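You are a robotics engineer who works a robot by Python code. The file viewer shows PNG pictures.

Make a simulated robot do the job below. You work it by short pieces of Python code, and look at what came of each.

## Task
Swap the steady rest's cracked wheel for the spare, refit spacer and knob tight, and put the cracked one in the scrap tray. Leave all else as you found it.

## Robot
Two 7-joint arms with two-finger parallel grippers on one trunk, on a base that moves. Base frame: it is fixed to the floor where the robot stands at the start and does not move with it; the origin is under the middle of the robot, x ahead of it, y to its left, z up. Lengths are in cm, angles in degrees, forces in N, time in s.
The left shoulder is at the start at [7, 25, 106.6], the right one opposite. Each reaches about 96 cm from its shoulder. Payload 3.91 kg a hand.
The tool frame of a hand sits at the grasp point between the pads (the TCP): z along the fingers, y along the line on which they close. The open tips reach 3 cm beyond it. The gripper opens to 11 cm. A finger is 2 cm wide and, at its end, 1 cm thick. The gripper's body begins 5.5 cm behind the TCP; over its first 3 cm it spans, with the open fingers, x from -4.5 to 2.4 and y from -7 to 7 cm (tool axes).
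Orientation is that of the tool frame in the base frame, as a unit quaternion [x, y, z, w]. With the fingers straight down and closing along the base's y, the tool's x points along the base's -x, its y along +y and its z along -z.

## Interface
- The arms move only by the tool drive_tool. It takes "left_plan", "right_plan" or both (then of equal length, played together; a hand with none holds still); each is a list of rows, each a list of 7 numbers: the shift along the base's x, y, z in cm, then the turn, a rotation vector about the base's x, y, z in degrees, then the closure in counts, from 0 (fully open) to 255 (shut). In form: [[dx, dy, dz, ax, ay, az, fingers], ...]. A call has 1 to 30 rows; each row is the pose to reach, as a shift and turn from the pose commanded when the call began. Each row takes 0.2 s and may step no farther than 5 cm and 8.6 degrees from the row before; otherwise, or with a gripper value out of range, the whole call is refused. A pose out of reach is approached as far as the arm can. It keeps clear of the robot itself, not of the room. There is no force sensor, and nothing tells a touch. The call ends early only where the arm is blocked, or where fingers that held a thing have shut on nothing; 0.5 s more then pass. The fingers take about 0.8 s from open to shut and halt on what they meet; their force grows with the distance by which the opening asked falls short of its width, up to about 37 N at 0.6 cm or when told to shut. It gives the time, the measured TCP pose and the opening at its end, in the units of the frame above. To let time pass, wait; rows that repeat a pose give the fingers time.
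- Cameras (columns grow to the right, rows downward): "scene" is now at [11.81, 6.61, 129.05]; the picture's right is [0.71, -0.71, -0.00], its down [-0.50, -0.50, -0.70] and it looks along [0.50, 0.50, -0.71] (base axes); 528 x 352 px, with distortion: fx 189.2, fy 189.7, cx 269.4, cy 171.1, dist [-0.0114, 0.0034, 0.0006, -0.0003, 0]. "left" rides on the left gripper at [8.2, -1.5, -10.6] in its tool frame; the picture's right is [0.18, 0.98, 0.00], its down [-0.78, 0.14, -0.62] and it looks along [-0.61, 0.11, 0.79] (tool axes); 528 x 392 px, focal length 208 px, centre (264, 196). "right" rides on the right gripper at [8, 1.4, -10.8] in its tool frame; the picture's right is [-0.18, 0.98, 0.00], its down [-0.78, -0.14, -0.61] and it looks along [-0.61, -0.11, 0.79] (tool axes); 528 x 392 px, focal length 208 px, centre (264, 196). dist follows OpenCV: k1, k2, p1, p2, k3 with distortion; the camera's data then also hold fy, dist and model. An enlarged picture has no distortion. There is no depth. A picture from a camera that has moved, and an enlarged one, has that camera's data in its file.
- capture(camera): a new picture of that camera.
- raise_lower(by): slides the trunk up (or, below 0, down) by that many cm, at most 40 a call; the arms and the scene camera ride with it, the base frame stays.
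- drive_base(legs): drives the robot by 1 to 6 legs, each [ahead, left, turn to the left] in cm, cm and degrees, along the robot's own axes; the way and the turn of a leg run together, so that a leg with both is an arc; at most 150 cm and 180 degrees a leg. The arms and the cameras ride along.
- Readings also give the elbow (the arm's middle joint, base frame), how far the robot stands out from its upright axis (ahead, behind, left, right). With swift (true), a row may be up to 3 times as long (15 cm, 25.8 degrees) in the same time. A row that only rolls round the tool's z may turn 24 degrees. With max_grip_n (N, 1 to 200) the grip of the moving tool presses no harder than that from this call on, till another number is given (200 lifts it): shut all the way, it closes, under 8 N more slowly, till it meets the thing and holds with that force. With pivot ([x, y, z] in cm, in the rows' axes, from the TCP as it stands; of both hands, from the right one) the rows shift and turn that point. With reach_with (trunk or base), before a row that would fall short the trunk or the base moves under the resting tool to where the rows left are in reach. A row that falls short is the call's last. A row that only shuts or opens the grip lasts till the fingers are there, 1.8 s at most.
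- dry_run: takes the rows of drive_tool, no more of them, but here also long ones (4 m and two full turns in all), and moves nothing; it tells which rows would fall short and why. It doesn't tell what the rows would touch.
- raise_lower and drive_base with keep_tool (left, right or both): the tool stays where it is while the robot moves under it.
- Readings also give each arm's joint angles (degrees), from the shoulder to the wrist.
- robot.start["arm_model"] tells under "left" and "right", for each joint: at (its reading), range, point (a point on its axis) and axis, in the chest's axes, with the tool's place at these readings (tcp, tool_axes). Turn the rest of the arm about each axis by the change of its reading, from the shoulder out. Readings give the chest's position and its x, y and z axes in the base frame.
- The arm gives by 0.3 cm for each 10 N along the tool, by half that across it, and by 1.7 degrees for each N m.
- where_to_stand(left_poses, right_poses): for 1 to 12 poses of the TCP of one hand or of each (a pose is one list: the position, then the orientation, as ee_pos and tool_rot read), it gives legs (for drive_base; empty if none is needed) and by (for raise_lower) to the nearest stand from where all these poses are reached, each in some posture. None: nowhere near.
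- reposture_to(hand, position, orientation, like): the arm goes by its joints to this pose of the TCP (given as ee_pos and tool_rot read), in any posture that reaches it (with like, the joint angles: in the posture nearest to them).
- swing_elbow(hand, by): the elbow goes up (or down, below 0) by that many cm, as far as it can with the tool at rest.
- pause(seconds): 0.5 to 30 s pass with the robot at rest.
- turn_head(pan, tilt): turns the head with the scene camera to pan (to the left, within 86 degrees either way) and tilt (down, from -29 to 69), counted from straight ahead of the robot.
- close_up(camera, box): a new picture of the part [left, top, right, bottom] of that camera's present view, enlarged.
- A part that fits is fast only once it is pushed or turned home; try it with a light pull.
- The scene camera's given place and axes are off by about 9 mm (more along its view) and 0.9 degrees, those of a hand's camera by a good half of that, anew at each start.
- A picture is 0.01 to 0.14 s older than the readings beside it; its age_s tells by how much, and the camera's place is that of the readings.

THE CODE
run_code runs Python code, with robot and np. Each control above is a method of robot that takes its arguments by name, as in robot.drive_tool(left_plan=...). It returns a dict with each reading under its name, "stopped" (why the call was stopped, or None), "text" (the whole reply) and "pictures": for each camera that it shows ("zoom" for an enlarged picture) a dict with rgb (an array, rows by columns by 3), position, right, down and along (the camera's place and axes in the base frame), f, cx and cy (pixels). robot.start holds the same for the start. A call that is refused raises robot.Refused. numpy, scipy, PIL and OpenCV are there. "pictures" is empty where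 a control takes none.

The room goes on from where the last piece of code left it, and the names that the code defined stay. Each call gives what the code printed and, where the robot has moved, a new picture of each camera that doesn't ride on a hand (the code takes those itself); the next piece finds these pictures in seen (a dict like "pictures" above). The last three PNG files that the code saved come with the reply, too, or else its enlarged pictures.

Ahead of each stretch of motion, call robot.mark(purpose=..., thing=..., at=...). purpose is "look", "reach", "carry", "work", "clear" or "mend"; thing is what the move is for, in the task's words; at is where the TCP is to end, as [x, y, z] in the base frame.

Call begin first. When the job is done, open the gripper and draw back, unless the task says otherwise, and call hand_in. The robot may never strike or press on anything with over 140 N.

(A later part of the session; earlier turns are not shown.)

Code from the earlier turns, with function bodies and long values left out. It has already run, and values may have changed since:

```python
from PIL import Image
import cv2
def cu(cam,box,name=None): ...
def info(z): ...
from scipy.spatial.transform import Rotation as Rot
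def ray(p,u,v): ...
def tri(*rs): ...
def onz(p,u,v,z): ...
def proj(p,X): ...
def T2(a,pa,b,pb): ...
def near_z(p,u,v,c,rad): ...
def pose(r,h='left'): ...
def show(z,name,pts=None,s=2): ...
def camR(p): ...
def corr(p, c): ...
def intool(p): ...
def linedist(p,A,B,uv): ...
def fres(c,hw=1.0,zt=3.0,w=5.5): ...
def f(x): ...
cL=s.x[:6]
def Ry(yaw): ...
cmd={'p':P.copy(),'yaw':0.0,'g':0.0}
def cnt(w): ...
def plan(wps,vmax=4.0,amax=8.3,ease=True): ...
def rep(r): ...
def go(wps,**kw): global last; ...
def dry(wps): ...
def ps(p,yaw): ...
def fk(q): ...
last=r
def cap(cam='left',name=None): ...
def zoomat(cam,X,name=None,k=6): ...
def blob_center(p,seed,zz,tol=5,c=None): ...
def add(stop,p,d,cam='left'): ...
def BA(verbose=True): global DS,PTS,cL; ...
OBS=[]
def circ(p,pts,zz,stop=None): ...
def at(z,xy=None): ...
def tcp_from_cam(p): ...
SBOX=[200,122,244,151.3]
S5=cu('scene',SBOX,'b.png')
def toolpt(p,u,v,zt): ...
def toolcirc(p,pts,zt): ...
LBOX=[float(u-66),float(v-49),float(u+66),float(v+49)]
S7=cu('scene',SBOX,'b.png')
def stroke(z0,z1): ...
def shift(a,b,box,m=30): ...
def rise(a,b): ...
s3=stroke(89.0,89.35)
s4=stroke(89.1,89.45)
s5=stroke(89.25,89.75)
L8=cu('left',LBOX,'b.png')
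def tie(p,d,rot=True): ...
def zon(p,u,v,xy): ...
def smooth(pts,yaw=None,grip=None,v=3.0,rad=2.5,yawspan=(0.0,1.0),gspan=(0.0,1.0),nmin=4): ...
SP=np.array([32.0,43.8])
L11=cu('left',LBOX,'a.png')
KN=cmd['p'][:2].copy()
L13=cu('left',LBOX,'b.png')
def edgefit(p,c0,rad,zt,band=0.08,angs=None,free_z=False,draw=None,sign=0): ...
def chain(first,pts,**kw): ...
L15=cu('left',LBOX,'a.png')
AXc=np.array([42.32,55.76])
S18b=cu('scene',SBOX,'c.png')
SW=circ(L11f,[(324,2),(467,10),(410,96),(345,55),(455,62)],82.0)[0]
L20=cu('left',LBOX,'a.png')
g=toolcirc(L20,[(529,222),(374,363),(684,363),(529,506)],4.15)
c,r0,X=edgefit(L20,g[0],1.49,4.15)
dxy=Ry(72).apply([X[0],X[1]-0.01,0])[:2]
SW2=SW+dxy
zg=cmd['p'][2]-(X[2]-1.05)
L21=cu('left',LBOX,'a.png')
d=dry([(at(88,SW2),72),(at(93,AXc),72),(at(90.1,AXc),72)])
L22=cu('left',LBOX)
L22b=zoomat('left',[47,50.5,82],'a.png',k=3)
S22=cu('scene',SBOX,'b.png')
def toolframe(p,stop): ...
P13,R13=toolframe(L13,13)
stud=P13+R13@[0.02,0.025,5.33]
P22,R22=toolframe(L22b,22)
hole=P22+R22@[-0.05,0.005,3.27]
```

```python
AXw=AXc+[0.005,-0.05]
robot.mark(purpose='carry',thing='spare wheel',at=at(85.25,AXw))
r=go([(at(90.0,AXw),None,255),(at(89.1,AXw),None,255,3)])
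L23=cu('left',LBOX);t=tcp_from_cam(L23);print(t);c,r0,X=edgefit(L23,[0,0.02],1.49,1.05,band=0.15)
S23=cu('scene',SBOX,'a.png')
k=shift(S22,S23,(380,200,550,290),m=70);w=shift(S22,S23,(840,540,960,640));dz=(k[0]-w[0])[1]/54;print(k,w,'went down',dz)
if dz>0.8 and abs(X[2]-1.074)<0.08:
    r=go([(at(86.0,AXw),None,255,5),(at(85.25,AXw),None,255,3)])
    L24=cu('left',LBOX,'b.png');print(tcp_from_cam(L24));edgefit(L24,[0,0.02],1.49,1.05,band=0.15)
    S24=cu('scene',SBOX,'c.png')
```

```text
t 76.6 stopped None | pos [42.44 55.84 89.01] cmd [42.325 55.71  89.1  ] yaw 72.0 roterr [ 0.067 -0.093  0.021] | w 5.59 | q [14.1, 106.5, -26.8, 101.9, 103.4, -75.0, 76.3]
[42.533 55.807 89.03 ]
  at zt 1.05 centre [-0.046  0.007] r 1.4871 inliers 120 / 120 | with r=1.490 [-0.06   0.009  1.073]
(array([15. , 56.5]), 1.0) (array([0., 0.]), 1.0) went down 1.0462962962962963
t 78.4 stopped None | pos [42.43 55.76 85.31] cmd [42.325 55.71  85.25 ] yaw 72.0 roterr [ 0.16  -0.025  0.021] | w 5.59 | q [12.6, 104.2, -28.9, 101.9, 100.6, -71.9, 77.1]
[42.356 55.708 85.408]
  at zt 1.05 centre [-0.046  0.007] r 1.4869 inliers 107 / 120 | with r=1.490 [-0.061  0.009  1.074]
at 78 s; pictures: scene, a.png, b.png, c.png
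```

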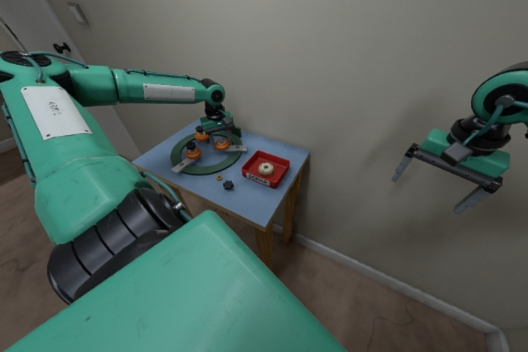

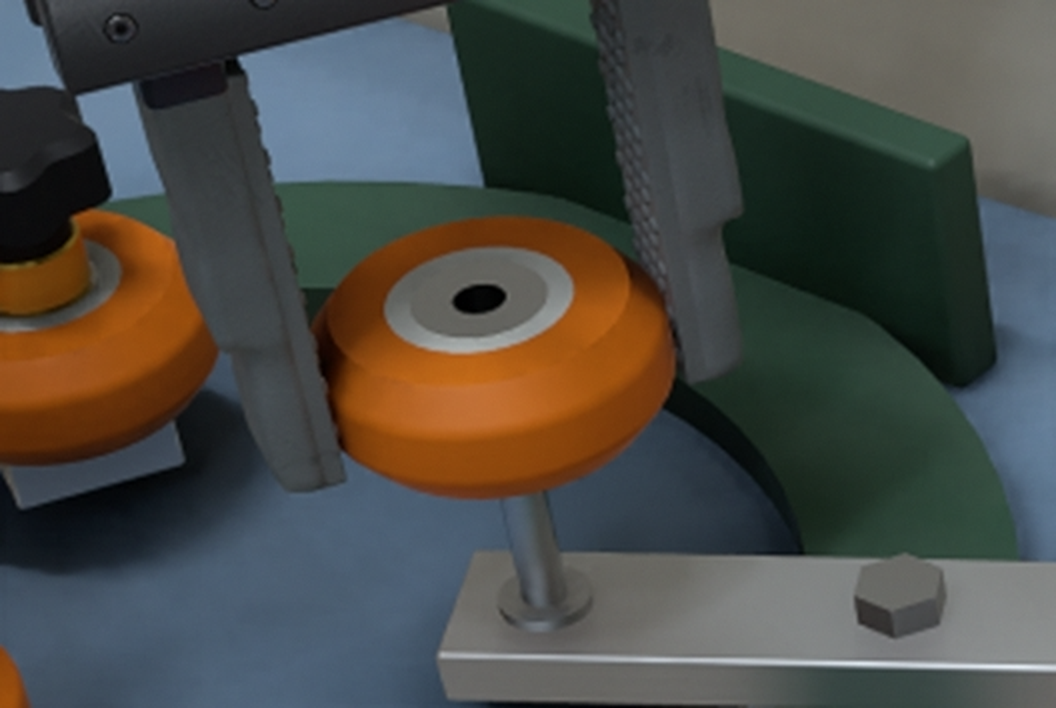

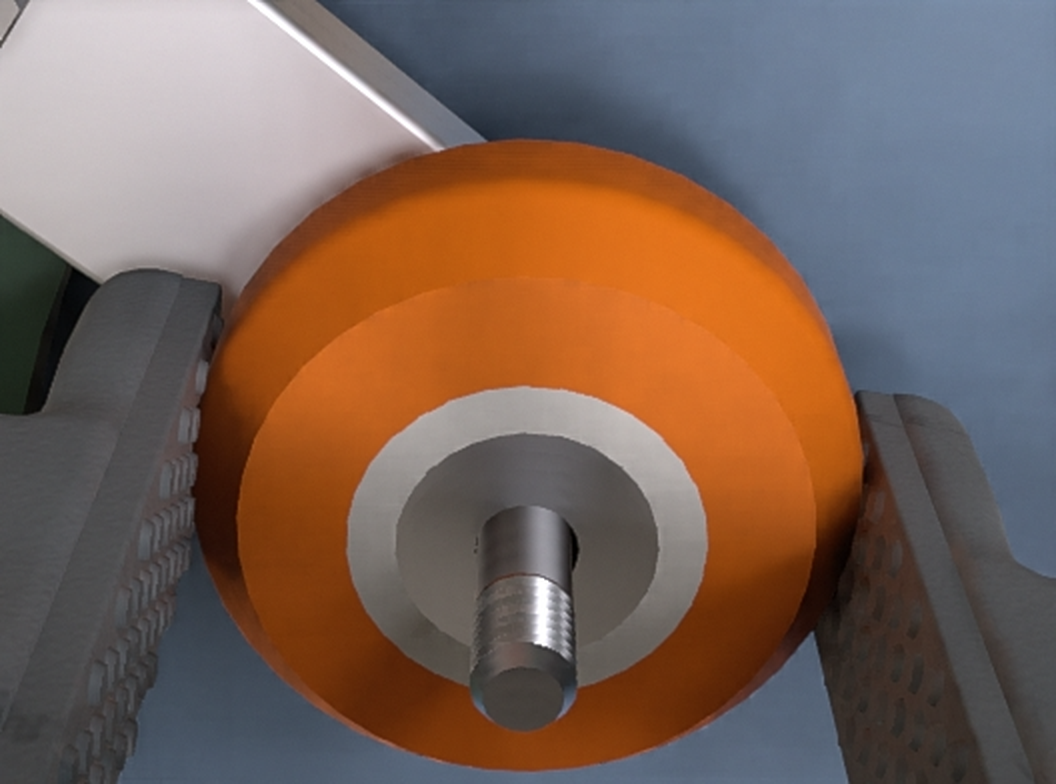

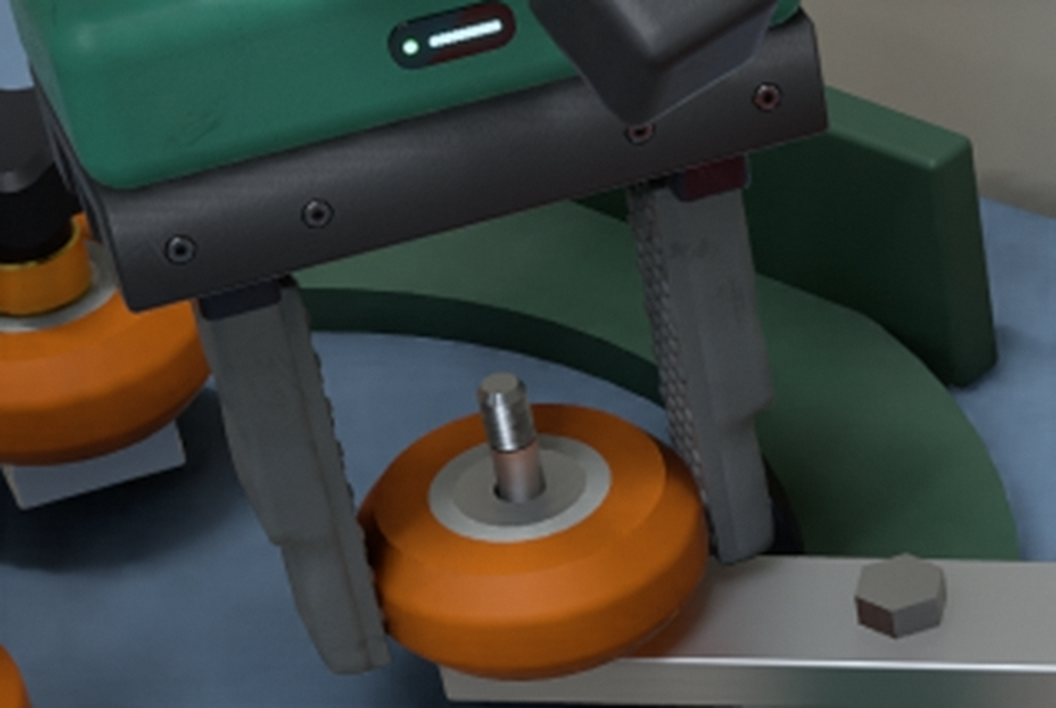

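```python
robot.mark(purpose='clear',thing='spare wheel',at=at(85.25,AXw))
r=go([(None,None,cnt(7.3))])
robot.mark(purpose='reach',thing='spacer',at=at(83.0,SP))
r=go(smooth([at(91.5,AXw),at(87.5,SP),at(83.0,SP)],grip=cnt(3.8),gspan=(0.35,0.75),rad=2.0)+[(None,None,255)])
L25=cu('left',LBOX,'a.png');print(tcp_from_cam(L25))
edgefit(L15,[0.1,0.02],0.435,2.2,band=0.15);edgefit(L25,[0.1,0.02],0.435,2.2,band=0.15)
S25=zoomat('scene',at(81,SP),'b.png',k=10)
```

```text
t 78.9 stopped None | pos [42.42 55.75 85.22] cmd [42.325 55.71  85.25 ] yaw 72.0 roterr [0.    0.    0.021] | w 7.29 | q [12.6, 104.1, -28.9, 101.9, 100.6, -71.9, 77.2]
t 82.1 stopped None | pos [32.08 43.95 83.08] cmd [32.  43.8 83. ] yaw 72.0 roterr [-0.067  0.093  0.021] | w 1.88 | q [20.1, 116.1, -46.5, 130.0, 95.2, -56.4, 95.6]
[32.092 43.809 82.941]
  at zt 2.2 centre [0.039 0.012] r 0.4371 inliers 120 / 120 | with r=0.435 [0.073 0.006 2.138]
  at zt 2.2 centre [0.009 0.011] r 0.4359 inliers 120 / 120 | with r=0.435 [0.023 0.008 2.175]
at 82 s; pictures: scene, a.png, b.png
```

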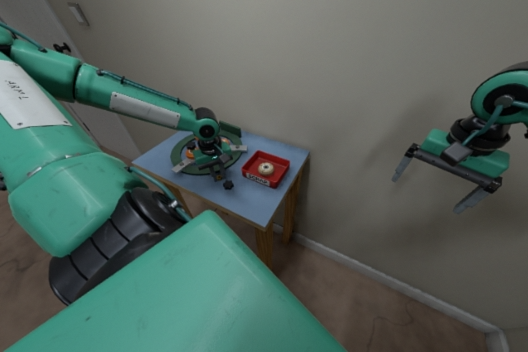

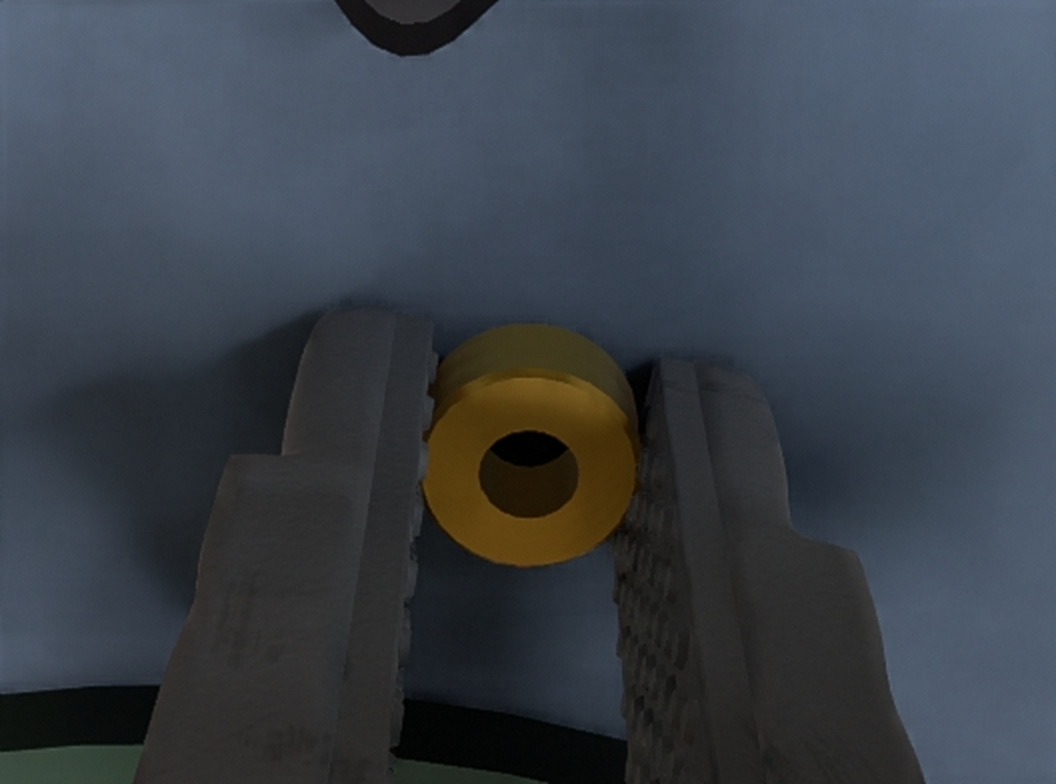

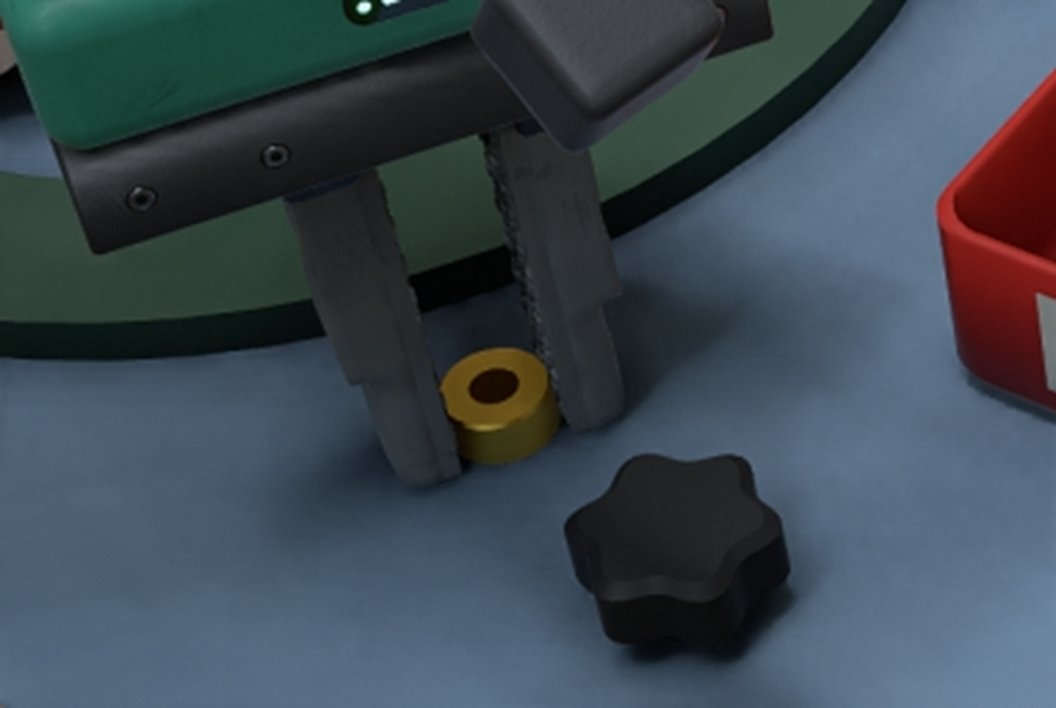

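```python
AXs=np.array([42.36,55.76])
robot.mark(purpose='carry',thing='spacer',at=at(90.1,AXs))
r=go(smooth([at(87.5,SP),at(92.7,AXs),at(90.1,AXs)],rad=2.0))
L26=cu('left',LBOX,'a.png');print(tcp_from_cam(L26))
edgefit(L26,[0.0,0.02],0.435,2.2,band=0.1)
edgefit(L26,[0.0,0.02],1.49,5.8,band=0.2,angs=range(-80,81,2))
edgefit(L26,[0.0,0.02],2.39,5.8,band=0.2,angs=range(-80,91,2))
S26=cu('scene',SBOX,'b.png')
L26b=zoomat('left',[47,50.5,82],'c.png',k=3)
```

```text
t 84.8 stopped None | pos [42.47 55.97 90.1 ] cmd [42.36 55.76 90.1 ] yaw 72.0 roterr [-0.042  0.253  0.021] | w 1.88 | q [13.6, 107.4, -25.5, 101.5, 104.7, -76.1, 75.9]
[42.495 55.824 90.09 ]
  at zt 2.2 centre [0.007 0.01 ] r 0.4390 inliers 118 / 120 | with r=0.435 [ 0.073 -0.002  2.083]
  at zt 5.8 centre [0.026 0.033] r 1.4853 inliers 81 / 81 | with r=1.490 [0.003 0.037 5.852]
  at zt 5.8 centre [0.028 0.035] r 2.3690 inliers 86 / 86 | with r=2.390 [-0.036  0.046  5.946]
at 85 s; pictures: scene, a.png, b.png, c.png
```

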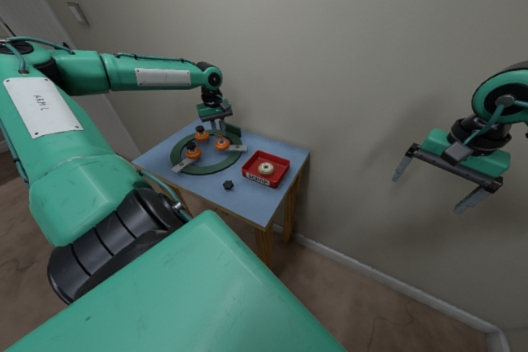

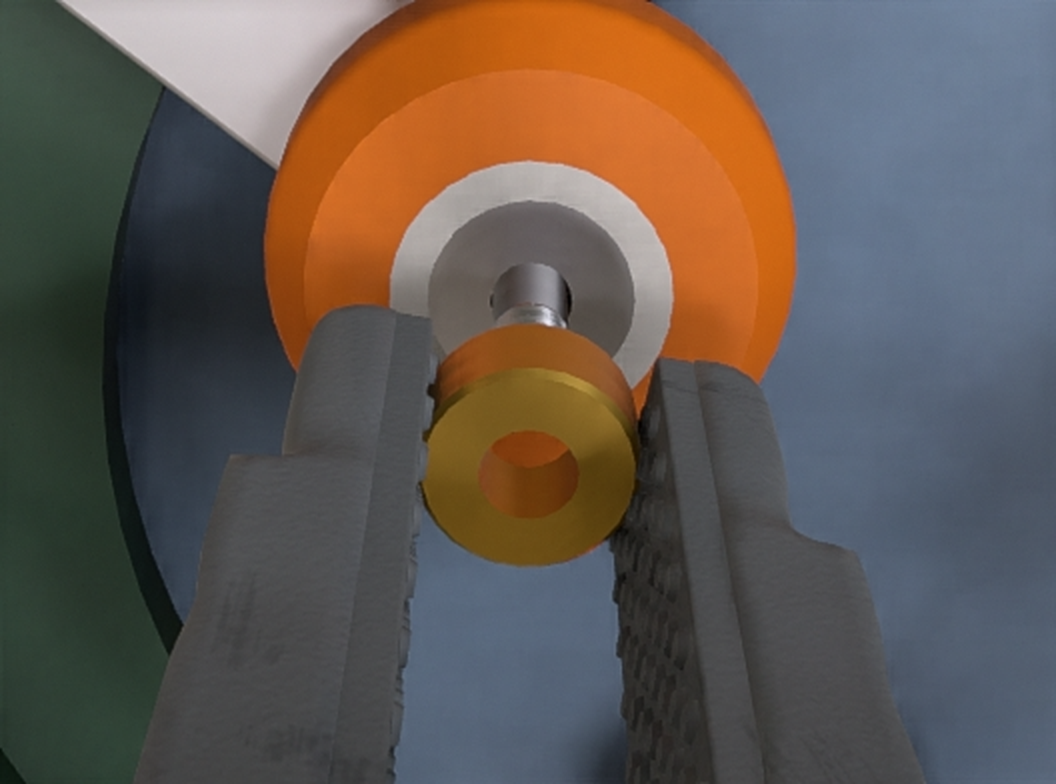

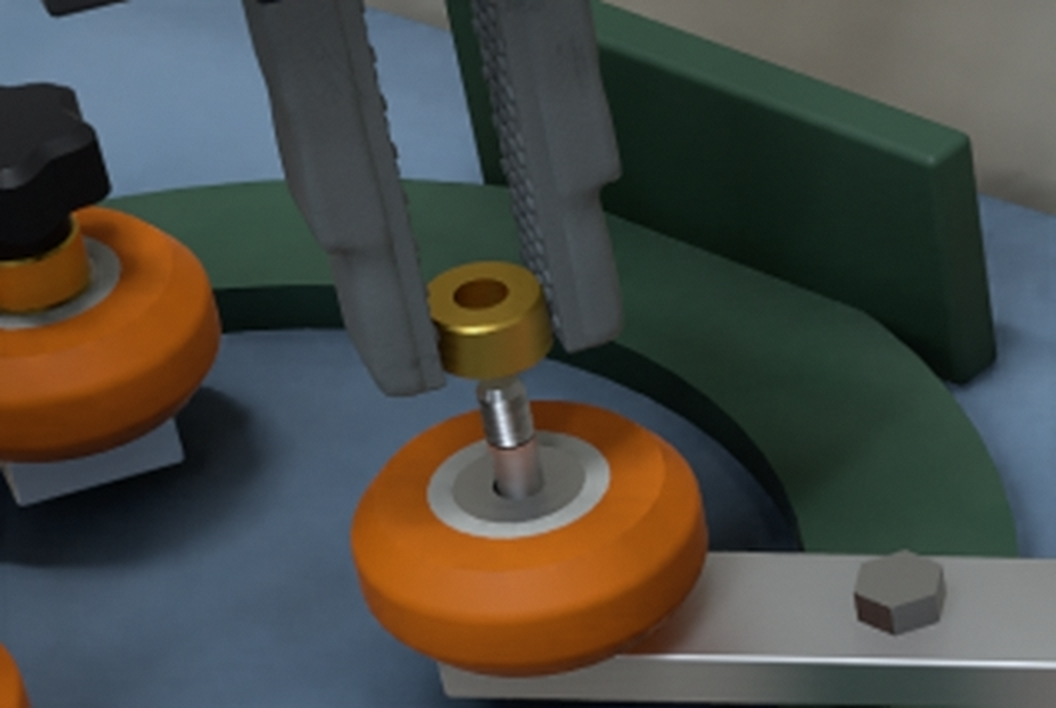

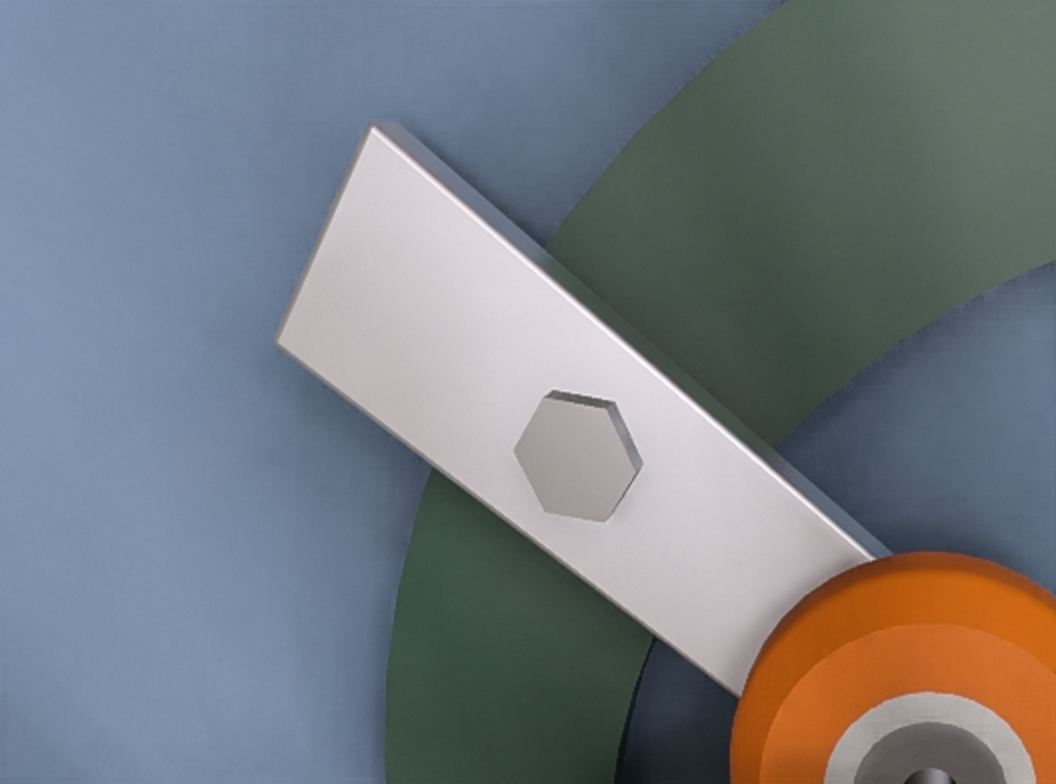

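```python
robot.mark(purpose='carry',thing='spacer',at=at(87.37,AXs))
r=go([(at(89.1,AXs),None,255,3),(at(87.37,AXs),None,255,4)])
L27=cu('left',LBOX,'a.png');print(tcp_from_cam(L27))
edgefit(L27,[0.0,0.02],1.49,3.15,band=0.2,angs=range(-35,41,2))
edgefit(L27,[0.0,0.02],2.378,3.15,band=0.2,angs=range(-80,91,2))
S27=cu('scene',SBOX,'b.png')
```

```text
t 86.4 stopped None | pos [42.46 55.81 87.36] cmd [42.36 55.76 87.37] yaw 72.0 roterr [-0.202  0.278  0.021] | w 1.88 | q [12.6, 105.7, -27.0, 101.7, 102.7, -73.7, 76.5]
[42.485 55.811 87.437]
  at zt 3.15 centre [-0.045  0.078] r 1.4902 inliers 38 / 38 | with r=1.490 [-0.044  0.077  3.148]
  at zt 3.15 centre [-0.04   0.077] r 2.3734 inliers 69 / 86 | with r=2.378 [-0.054  0.08   3.177]
at 86 s; pictures: scene, a.png, b.png
```

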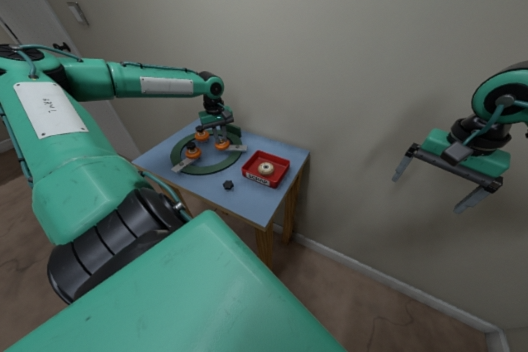

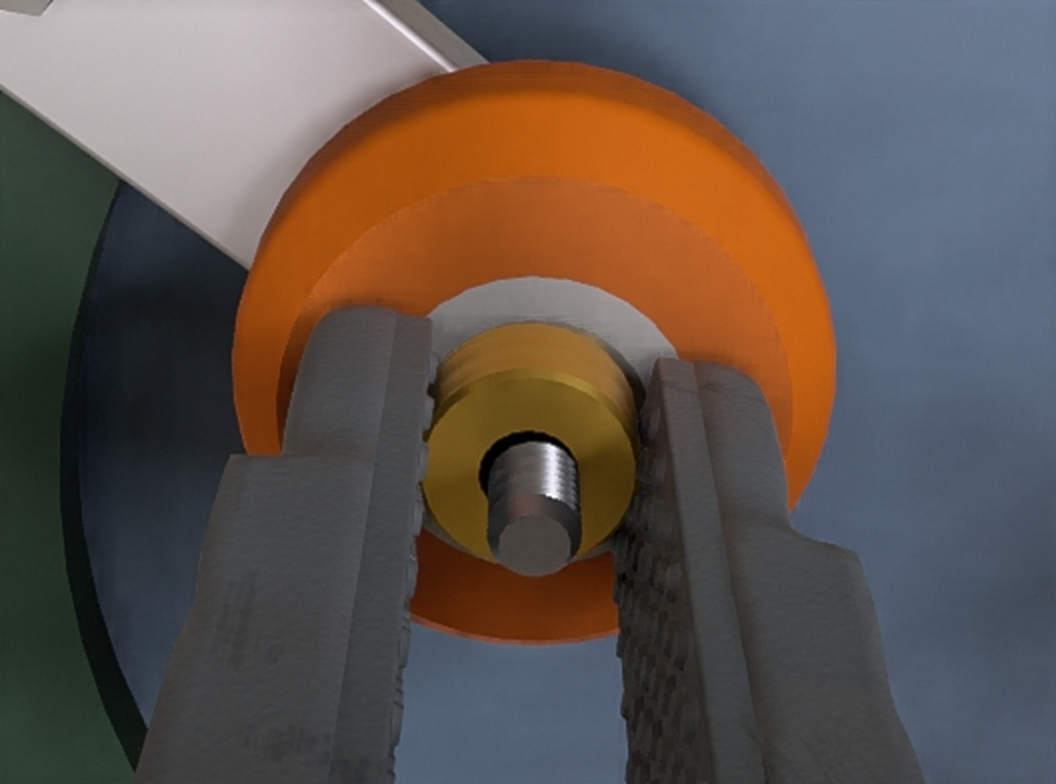

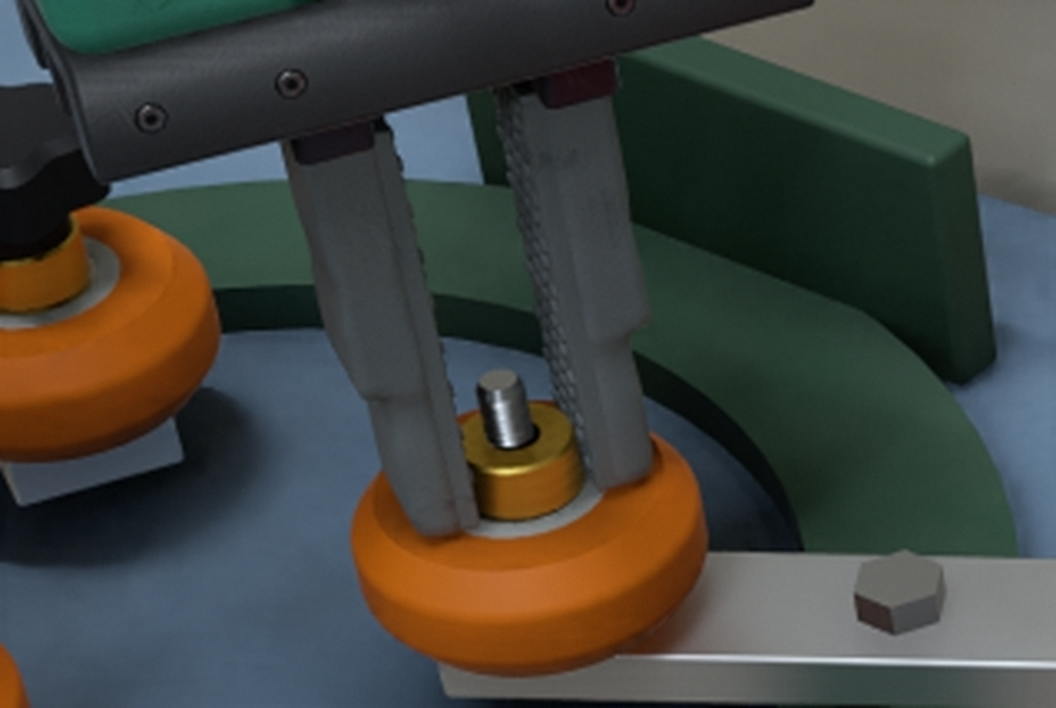

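```python
robot.mark(purpose='clear',thing='spacer',at=at(87.37,AXs))
r=go([(None,None,cnt(3.6))])
robot.mark(purpose='reach',thing='knob',at=at(83.3,KN))
r=go(smooth([at(91.7,AXs),at(88.0,KN),at(83.3,KN)],grip=cnt(5.2),gspan=(0.1,0.6),rad=2.0)+[(None,None,255)])
L28=cu('left',LBOX,'a.png');print(tcp_from_cam(L28))
print(shift(L11,L28,(440,590,600,700)),shift(L11,L28,(470,330,650,420)))
S28=zoomat('scene',at(81,KN),'b.png',k=10)
```

```text
t 87.0 stopped None | pos [42.43 55.77 87.35] cmd [42.36 55.76 87.37] yaw 72.0 roterr [-0.202  0.278  0.021] | w 3.57 | q [12.6, 105.6, -27.1, 101.7, 102.7, -73.7, 76.5]
t 91.1 stopped None | pos [31.84 38.12 83.31] cmd [31.84 38.19 83.3 ] yaw 72.0 roterr [0.025 0.16  0.021] | w 3.36 | q [15.0, 113.4, -37.9, 136.8, 90.8, -59.3, 107.9]
[31.825 38.239 83.257]
(array([-0.5, 11.5]), 1.0) (array([-0.5, 11.5]), 0.95)
at 91 s; pictures: scene, a.png, b.png
```

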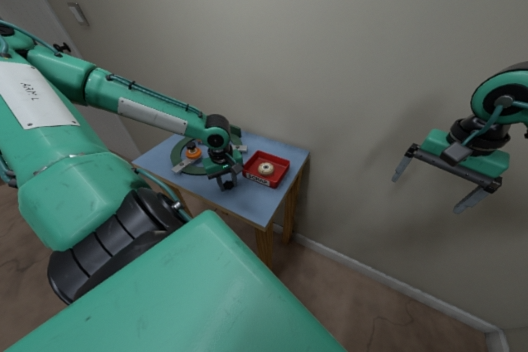

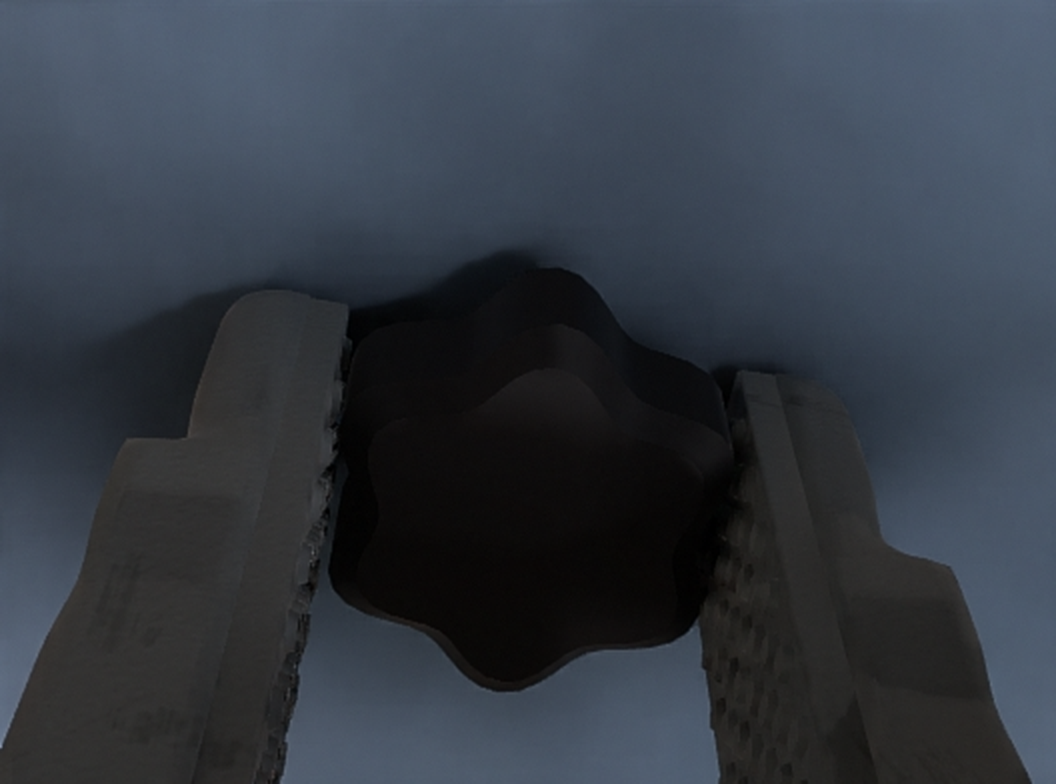

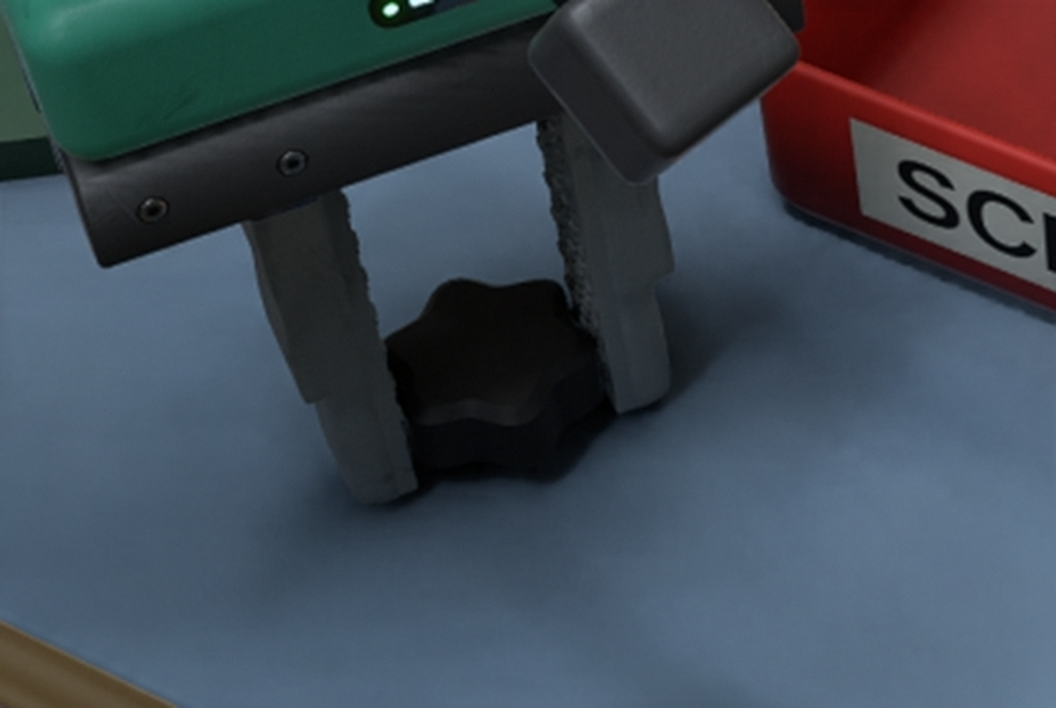

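```python
def bright(p,name,gm=0.45):
    Image.fromarray((255*(p['rgb']/255.)**gm).astype(np.uint8)).resize((1056,p['rgb'].shape[0]*2),Image.LANCZOS).save(name)
pts=np.array([(556,356),(706,464),(672,617),(503,668),(360,570),(380,419)])+[-3.5,11]
for zt in (1.3,1.4,1.5): print(zt,toolcirc(L28,pts,zt))
ko=toolcirc(L28,pts,1.42)[0]
AXk=np.array([42.34,55.77])-Ry(132).apply([ko[0],ko[1],0])[:2];print(AXk)
d=dry([(at(88,KN),72),(at(93,AXk),132),(at(90.4,AXk),132)]);assert 'every row is in reach' in d['text']
robot.mark(purpose='carry',thing='knob',at=at(90.45,AXk))
r=go(smooth([at(88.0,KN),at(93.2,AXk),at(90.45,AXk)],rad=2.0,yaw=132,yawspan=(0.08,0.9)))
L29=cu('left',LBOX);bright(L29,'a.png');print(tcp_from_cam(L29))
edgefit(L29,[-0.1,0.02],1.49,6.2,band=0.25,angs=range(-80,81,2))
edgefit(L29,[-0.1,0.02],2.378,6.2,band=0.25,angs=range(-80,91,2))
S29=cu('scene',SBOX,'b.png')
print(shift(L8,L29,(440,620,600,700)))
```

```text
1.3 (array([-0.038,  0.011]), 1.5396, 0.0093)
1.4 (array([-0.099,  0.021]), 1.5525, 0.0094)
1.5 (array([-0.159,  0.032]), 1.5654, 0.0094)
[42.432 55.703]
every row is in reach
t 94.2 stopped None | pos [42.42 55.79 90.35] cmd [42.432 55.703 90.45 ] yaw 132.0 roterr [-0.151 -0.058  0.098] | w 3.36 | q [6.8, 112.8, -24.0, 101.6, 110.1, -70.1, 133.9]
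[42.558 55.831 90.387]
  at zt 6.2 centre [-0.204  0.093] r 1.4982 inliers 81 / 81 | with r=1.490 [-0.163  0.085  6.108]
  at zt 6.2 centre [-0.2    0.096] r 2.3902 inliers 84 / 86 | with r=2.378 [-0.163  0.089  6.114]
(array([-1., 12.]), 0.94)
at 94 s; pictures: scene, a.png, b.png
```

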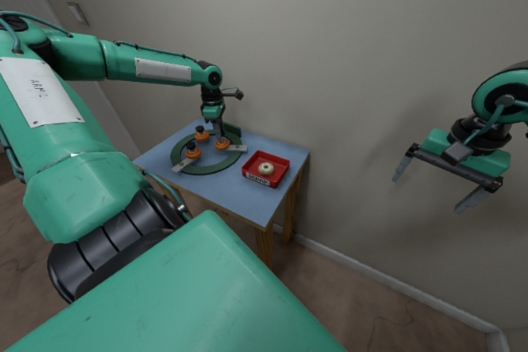

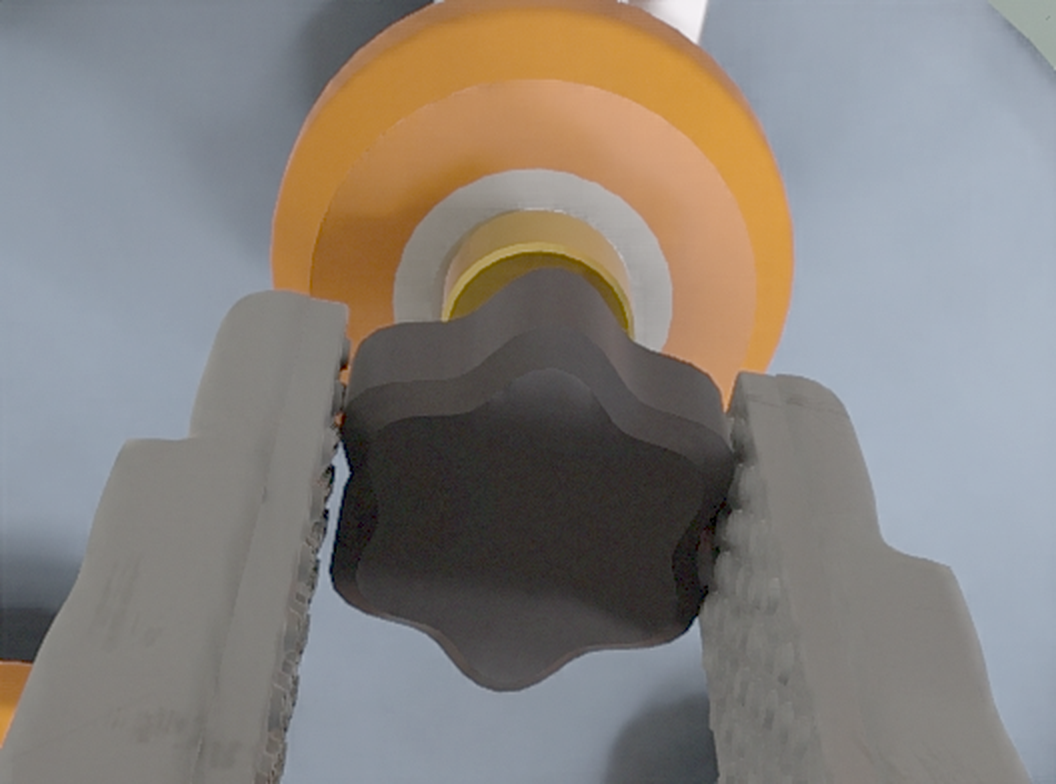

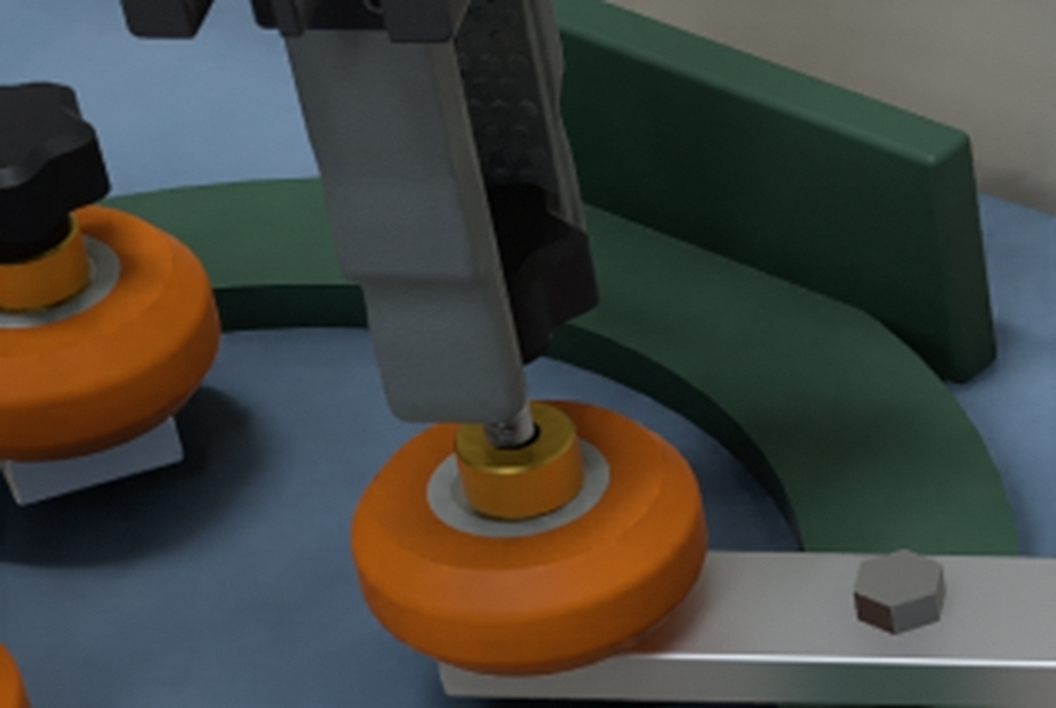

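```python
AXk=AXk+[-0.06,-0.015]
robot.mark(purpose='carry',thing='knob',at=at(89.0,AXk))
r=go([(at(90.2,AXk),None,255),(at(89.0,AXk),None,255,4)])
def wheel_in_tool(p,z0):
    c,r0,X=edgefit(p,[-0.1,0.02],1.49,z0,band=0.25,angs=range(-65,66,2))
    c,r0,X=edgefit(p,c,2.378,z0,band=0.12,angs=range(-65,71,2));return X
L30=cu('left',LBOX);bright(L30,'a.png');print(tcp_from_cam(L30));wheel_in_tool(L30,5.0)
S30=cu('scene',SBOX,'b.png')
print(shift(L29,L30,(440,630,600,710)));rise(S7,S30);rise(s4[1],S30)
```

```text
t 95.6 stopped None | pos [42.4  55.8  89.23] cmd [42.372 55.688 89.   ] yaw 132.0 roterr [-0.105  0.047  0.098] | w 3.36 | q [6.2, 112.0, -24.5, 101.8, 109.1, -69.0, 134.3]
[42.433 55.732 89.078]
  at zt 5.0 centre [-0.148 -0.007] r 1.5053 inliers 66 / 66 | with r=1.490 [-0.074 -0.02   4.841]
  at zt 5.0 centre [-0.145 -0.003] r 2.3980 inliers 65 / 68 | with r=2.378 [-0.084 -0.013  4.87 ]
(array([0. , 0.5]), 0.99)
knob (array([-25.5,  -4.5]), 0.88) wheel (array([-2.5,  2. ]), 0.74) rise cm 0.1326530612244898
knob (array([-0.5,  0.5]), 0.98) wheel (array([-1. ,  1.5]), 0.75) rise cm 0.02040816326530612
at 96 s; pictures: scene, a.png, b.png
```

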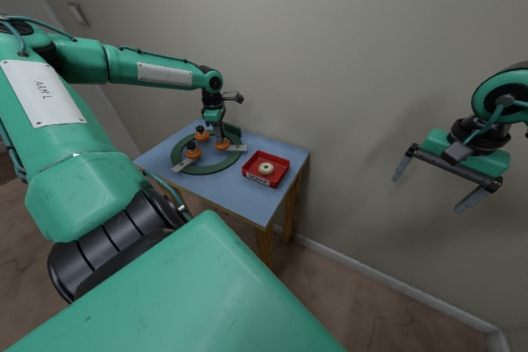

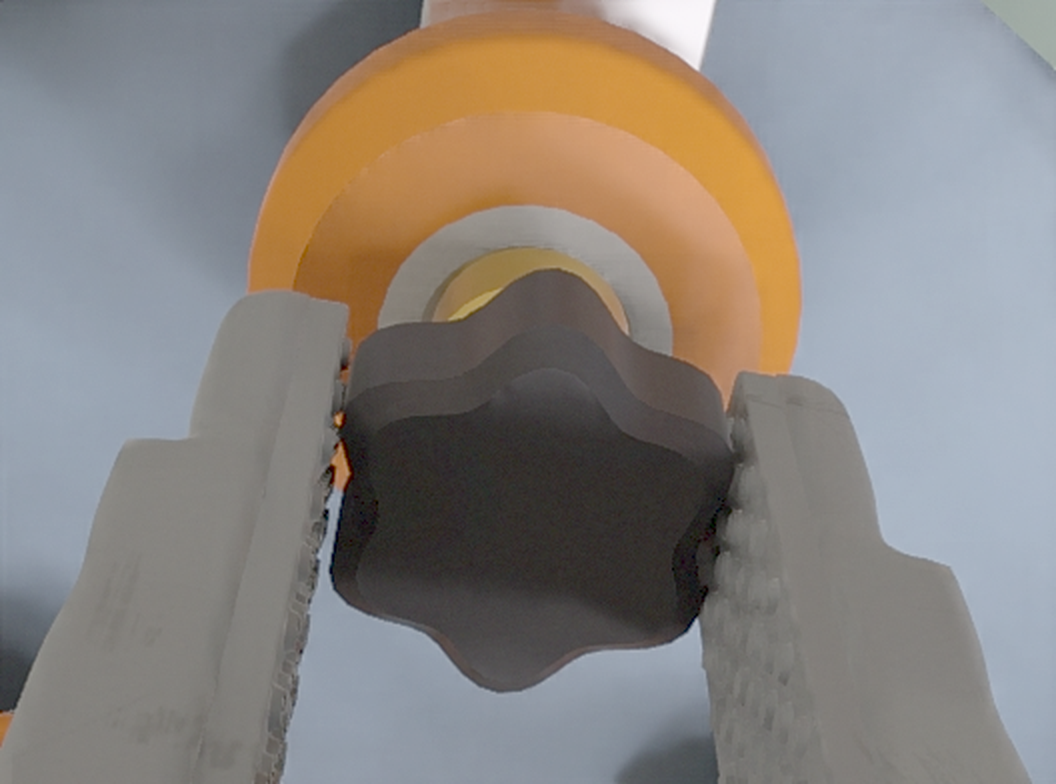

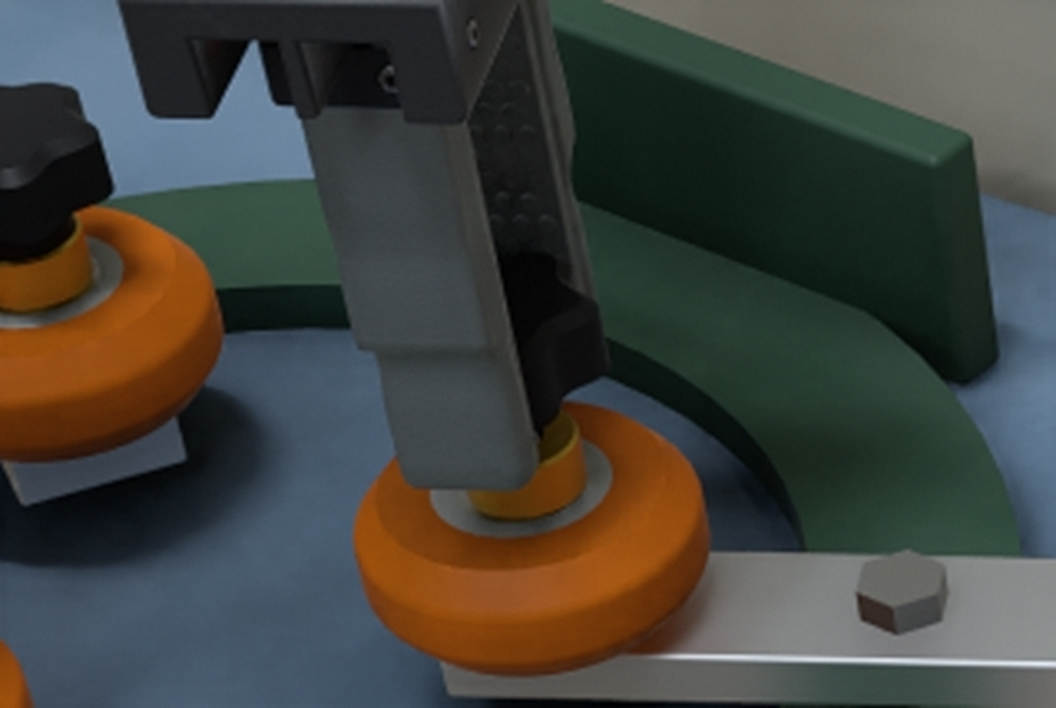

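```python
def turn_piv(dyaw,dz,piv,step):
    global last
    n=int(np.ceil((abs(dyaw)-8)/step));sg=np.sign(dyaw)
    rows=[[0,0,dz,0,0,float(sg*8),255]]+[[0,0,dz,0,0,float(sg*(8+(abs(dyaw)-8)*i/n)),255] for i in range(1,n+1)]
    r=robot.drive_tool(left_plan=rows,pivot=[float(x) for x in piv])
    cmd['p']=cmd['p']+piv-Rot.from_euler('z',dyaw,degrees=True).apply(piv)+[0,0,dz];cmd['yaw']+=dyaw;last=r;rep(r)
    if r['stopped']: print(r['text'])
    return r
robot.mark(purpose='work',thing='knob (screw on)',at=at(88.85))
try:
    r=turn_piv(-300,-0.15,Ry(132).apply([-0.1,0.01,0]),20)
except robot.Refused as e:
    print('refused',e)
    r=turn_piv(-150,-0.1,Ry(132).apply([-0.1,0.01,0]),8.4)
    if not r['stopped']: r=turn_piv(-150,-0.05,Ry(cmd['yaw']).apply([-0.1,0.01,0]),8.4)
L31=cu('left',LBOX);bright(L31,'a.png');print(tcp_from_cam(L31));wheel_in_tool(L31,4.8)
S31=cu('scene',SBOX,'b.png')
print(shift(L29,L31,(440,630,600,710)))
Image.fromarray(np.hstack([cv2.resize(p['rgb'][110:290,170:320],None,fx=2,fy=2,interpolation=cv2.INTER_CUBIC) for p in (S5,s3[0],s4[0],s5[0],S31)])).save('c.png')
```

```text
t 99.1 stopped None | pos [42.4  55.77 89.06] cmd [42.393 55.787 88.85 ] yaw -168.0 roterr [0.09  0.24  0.516] | w 3.36 | q [25.7, 101.1, -32.8, 101.6, 98.5, -81.6, -162.1]
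[42.43  55.724 88.942]
  at zt 4.8 centre [-0.053 -0.034] r 1.4955 inliers 66 / 66 | with r=1.490 [-0.026 -0.039  4.743]
  at zt 4.8 centre [-0.05  -0.033] r 2.3783 inliers 68 / 68 | with r=2.378 [-0.049 -0.034  4.798]
(array([0. , 0.5]), 0.97)
at 99 s; pictures: scene, a.png, b.png, c.png
```

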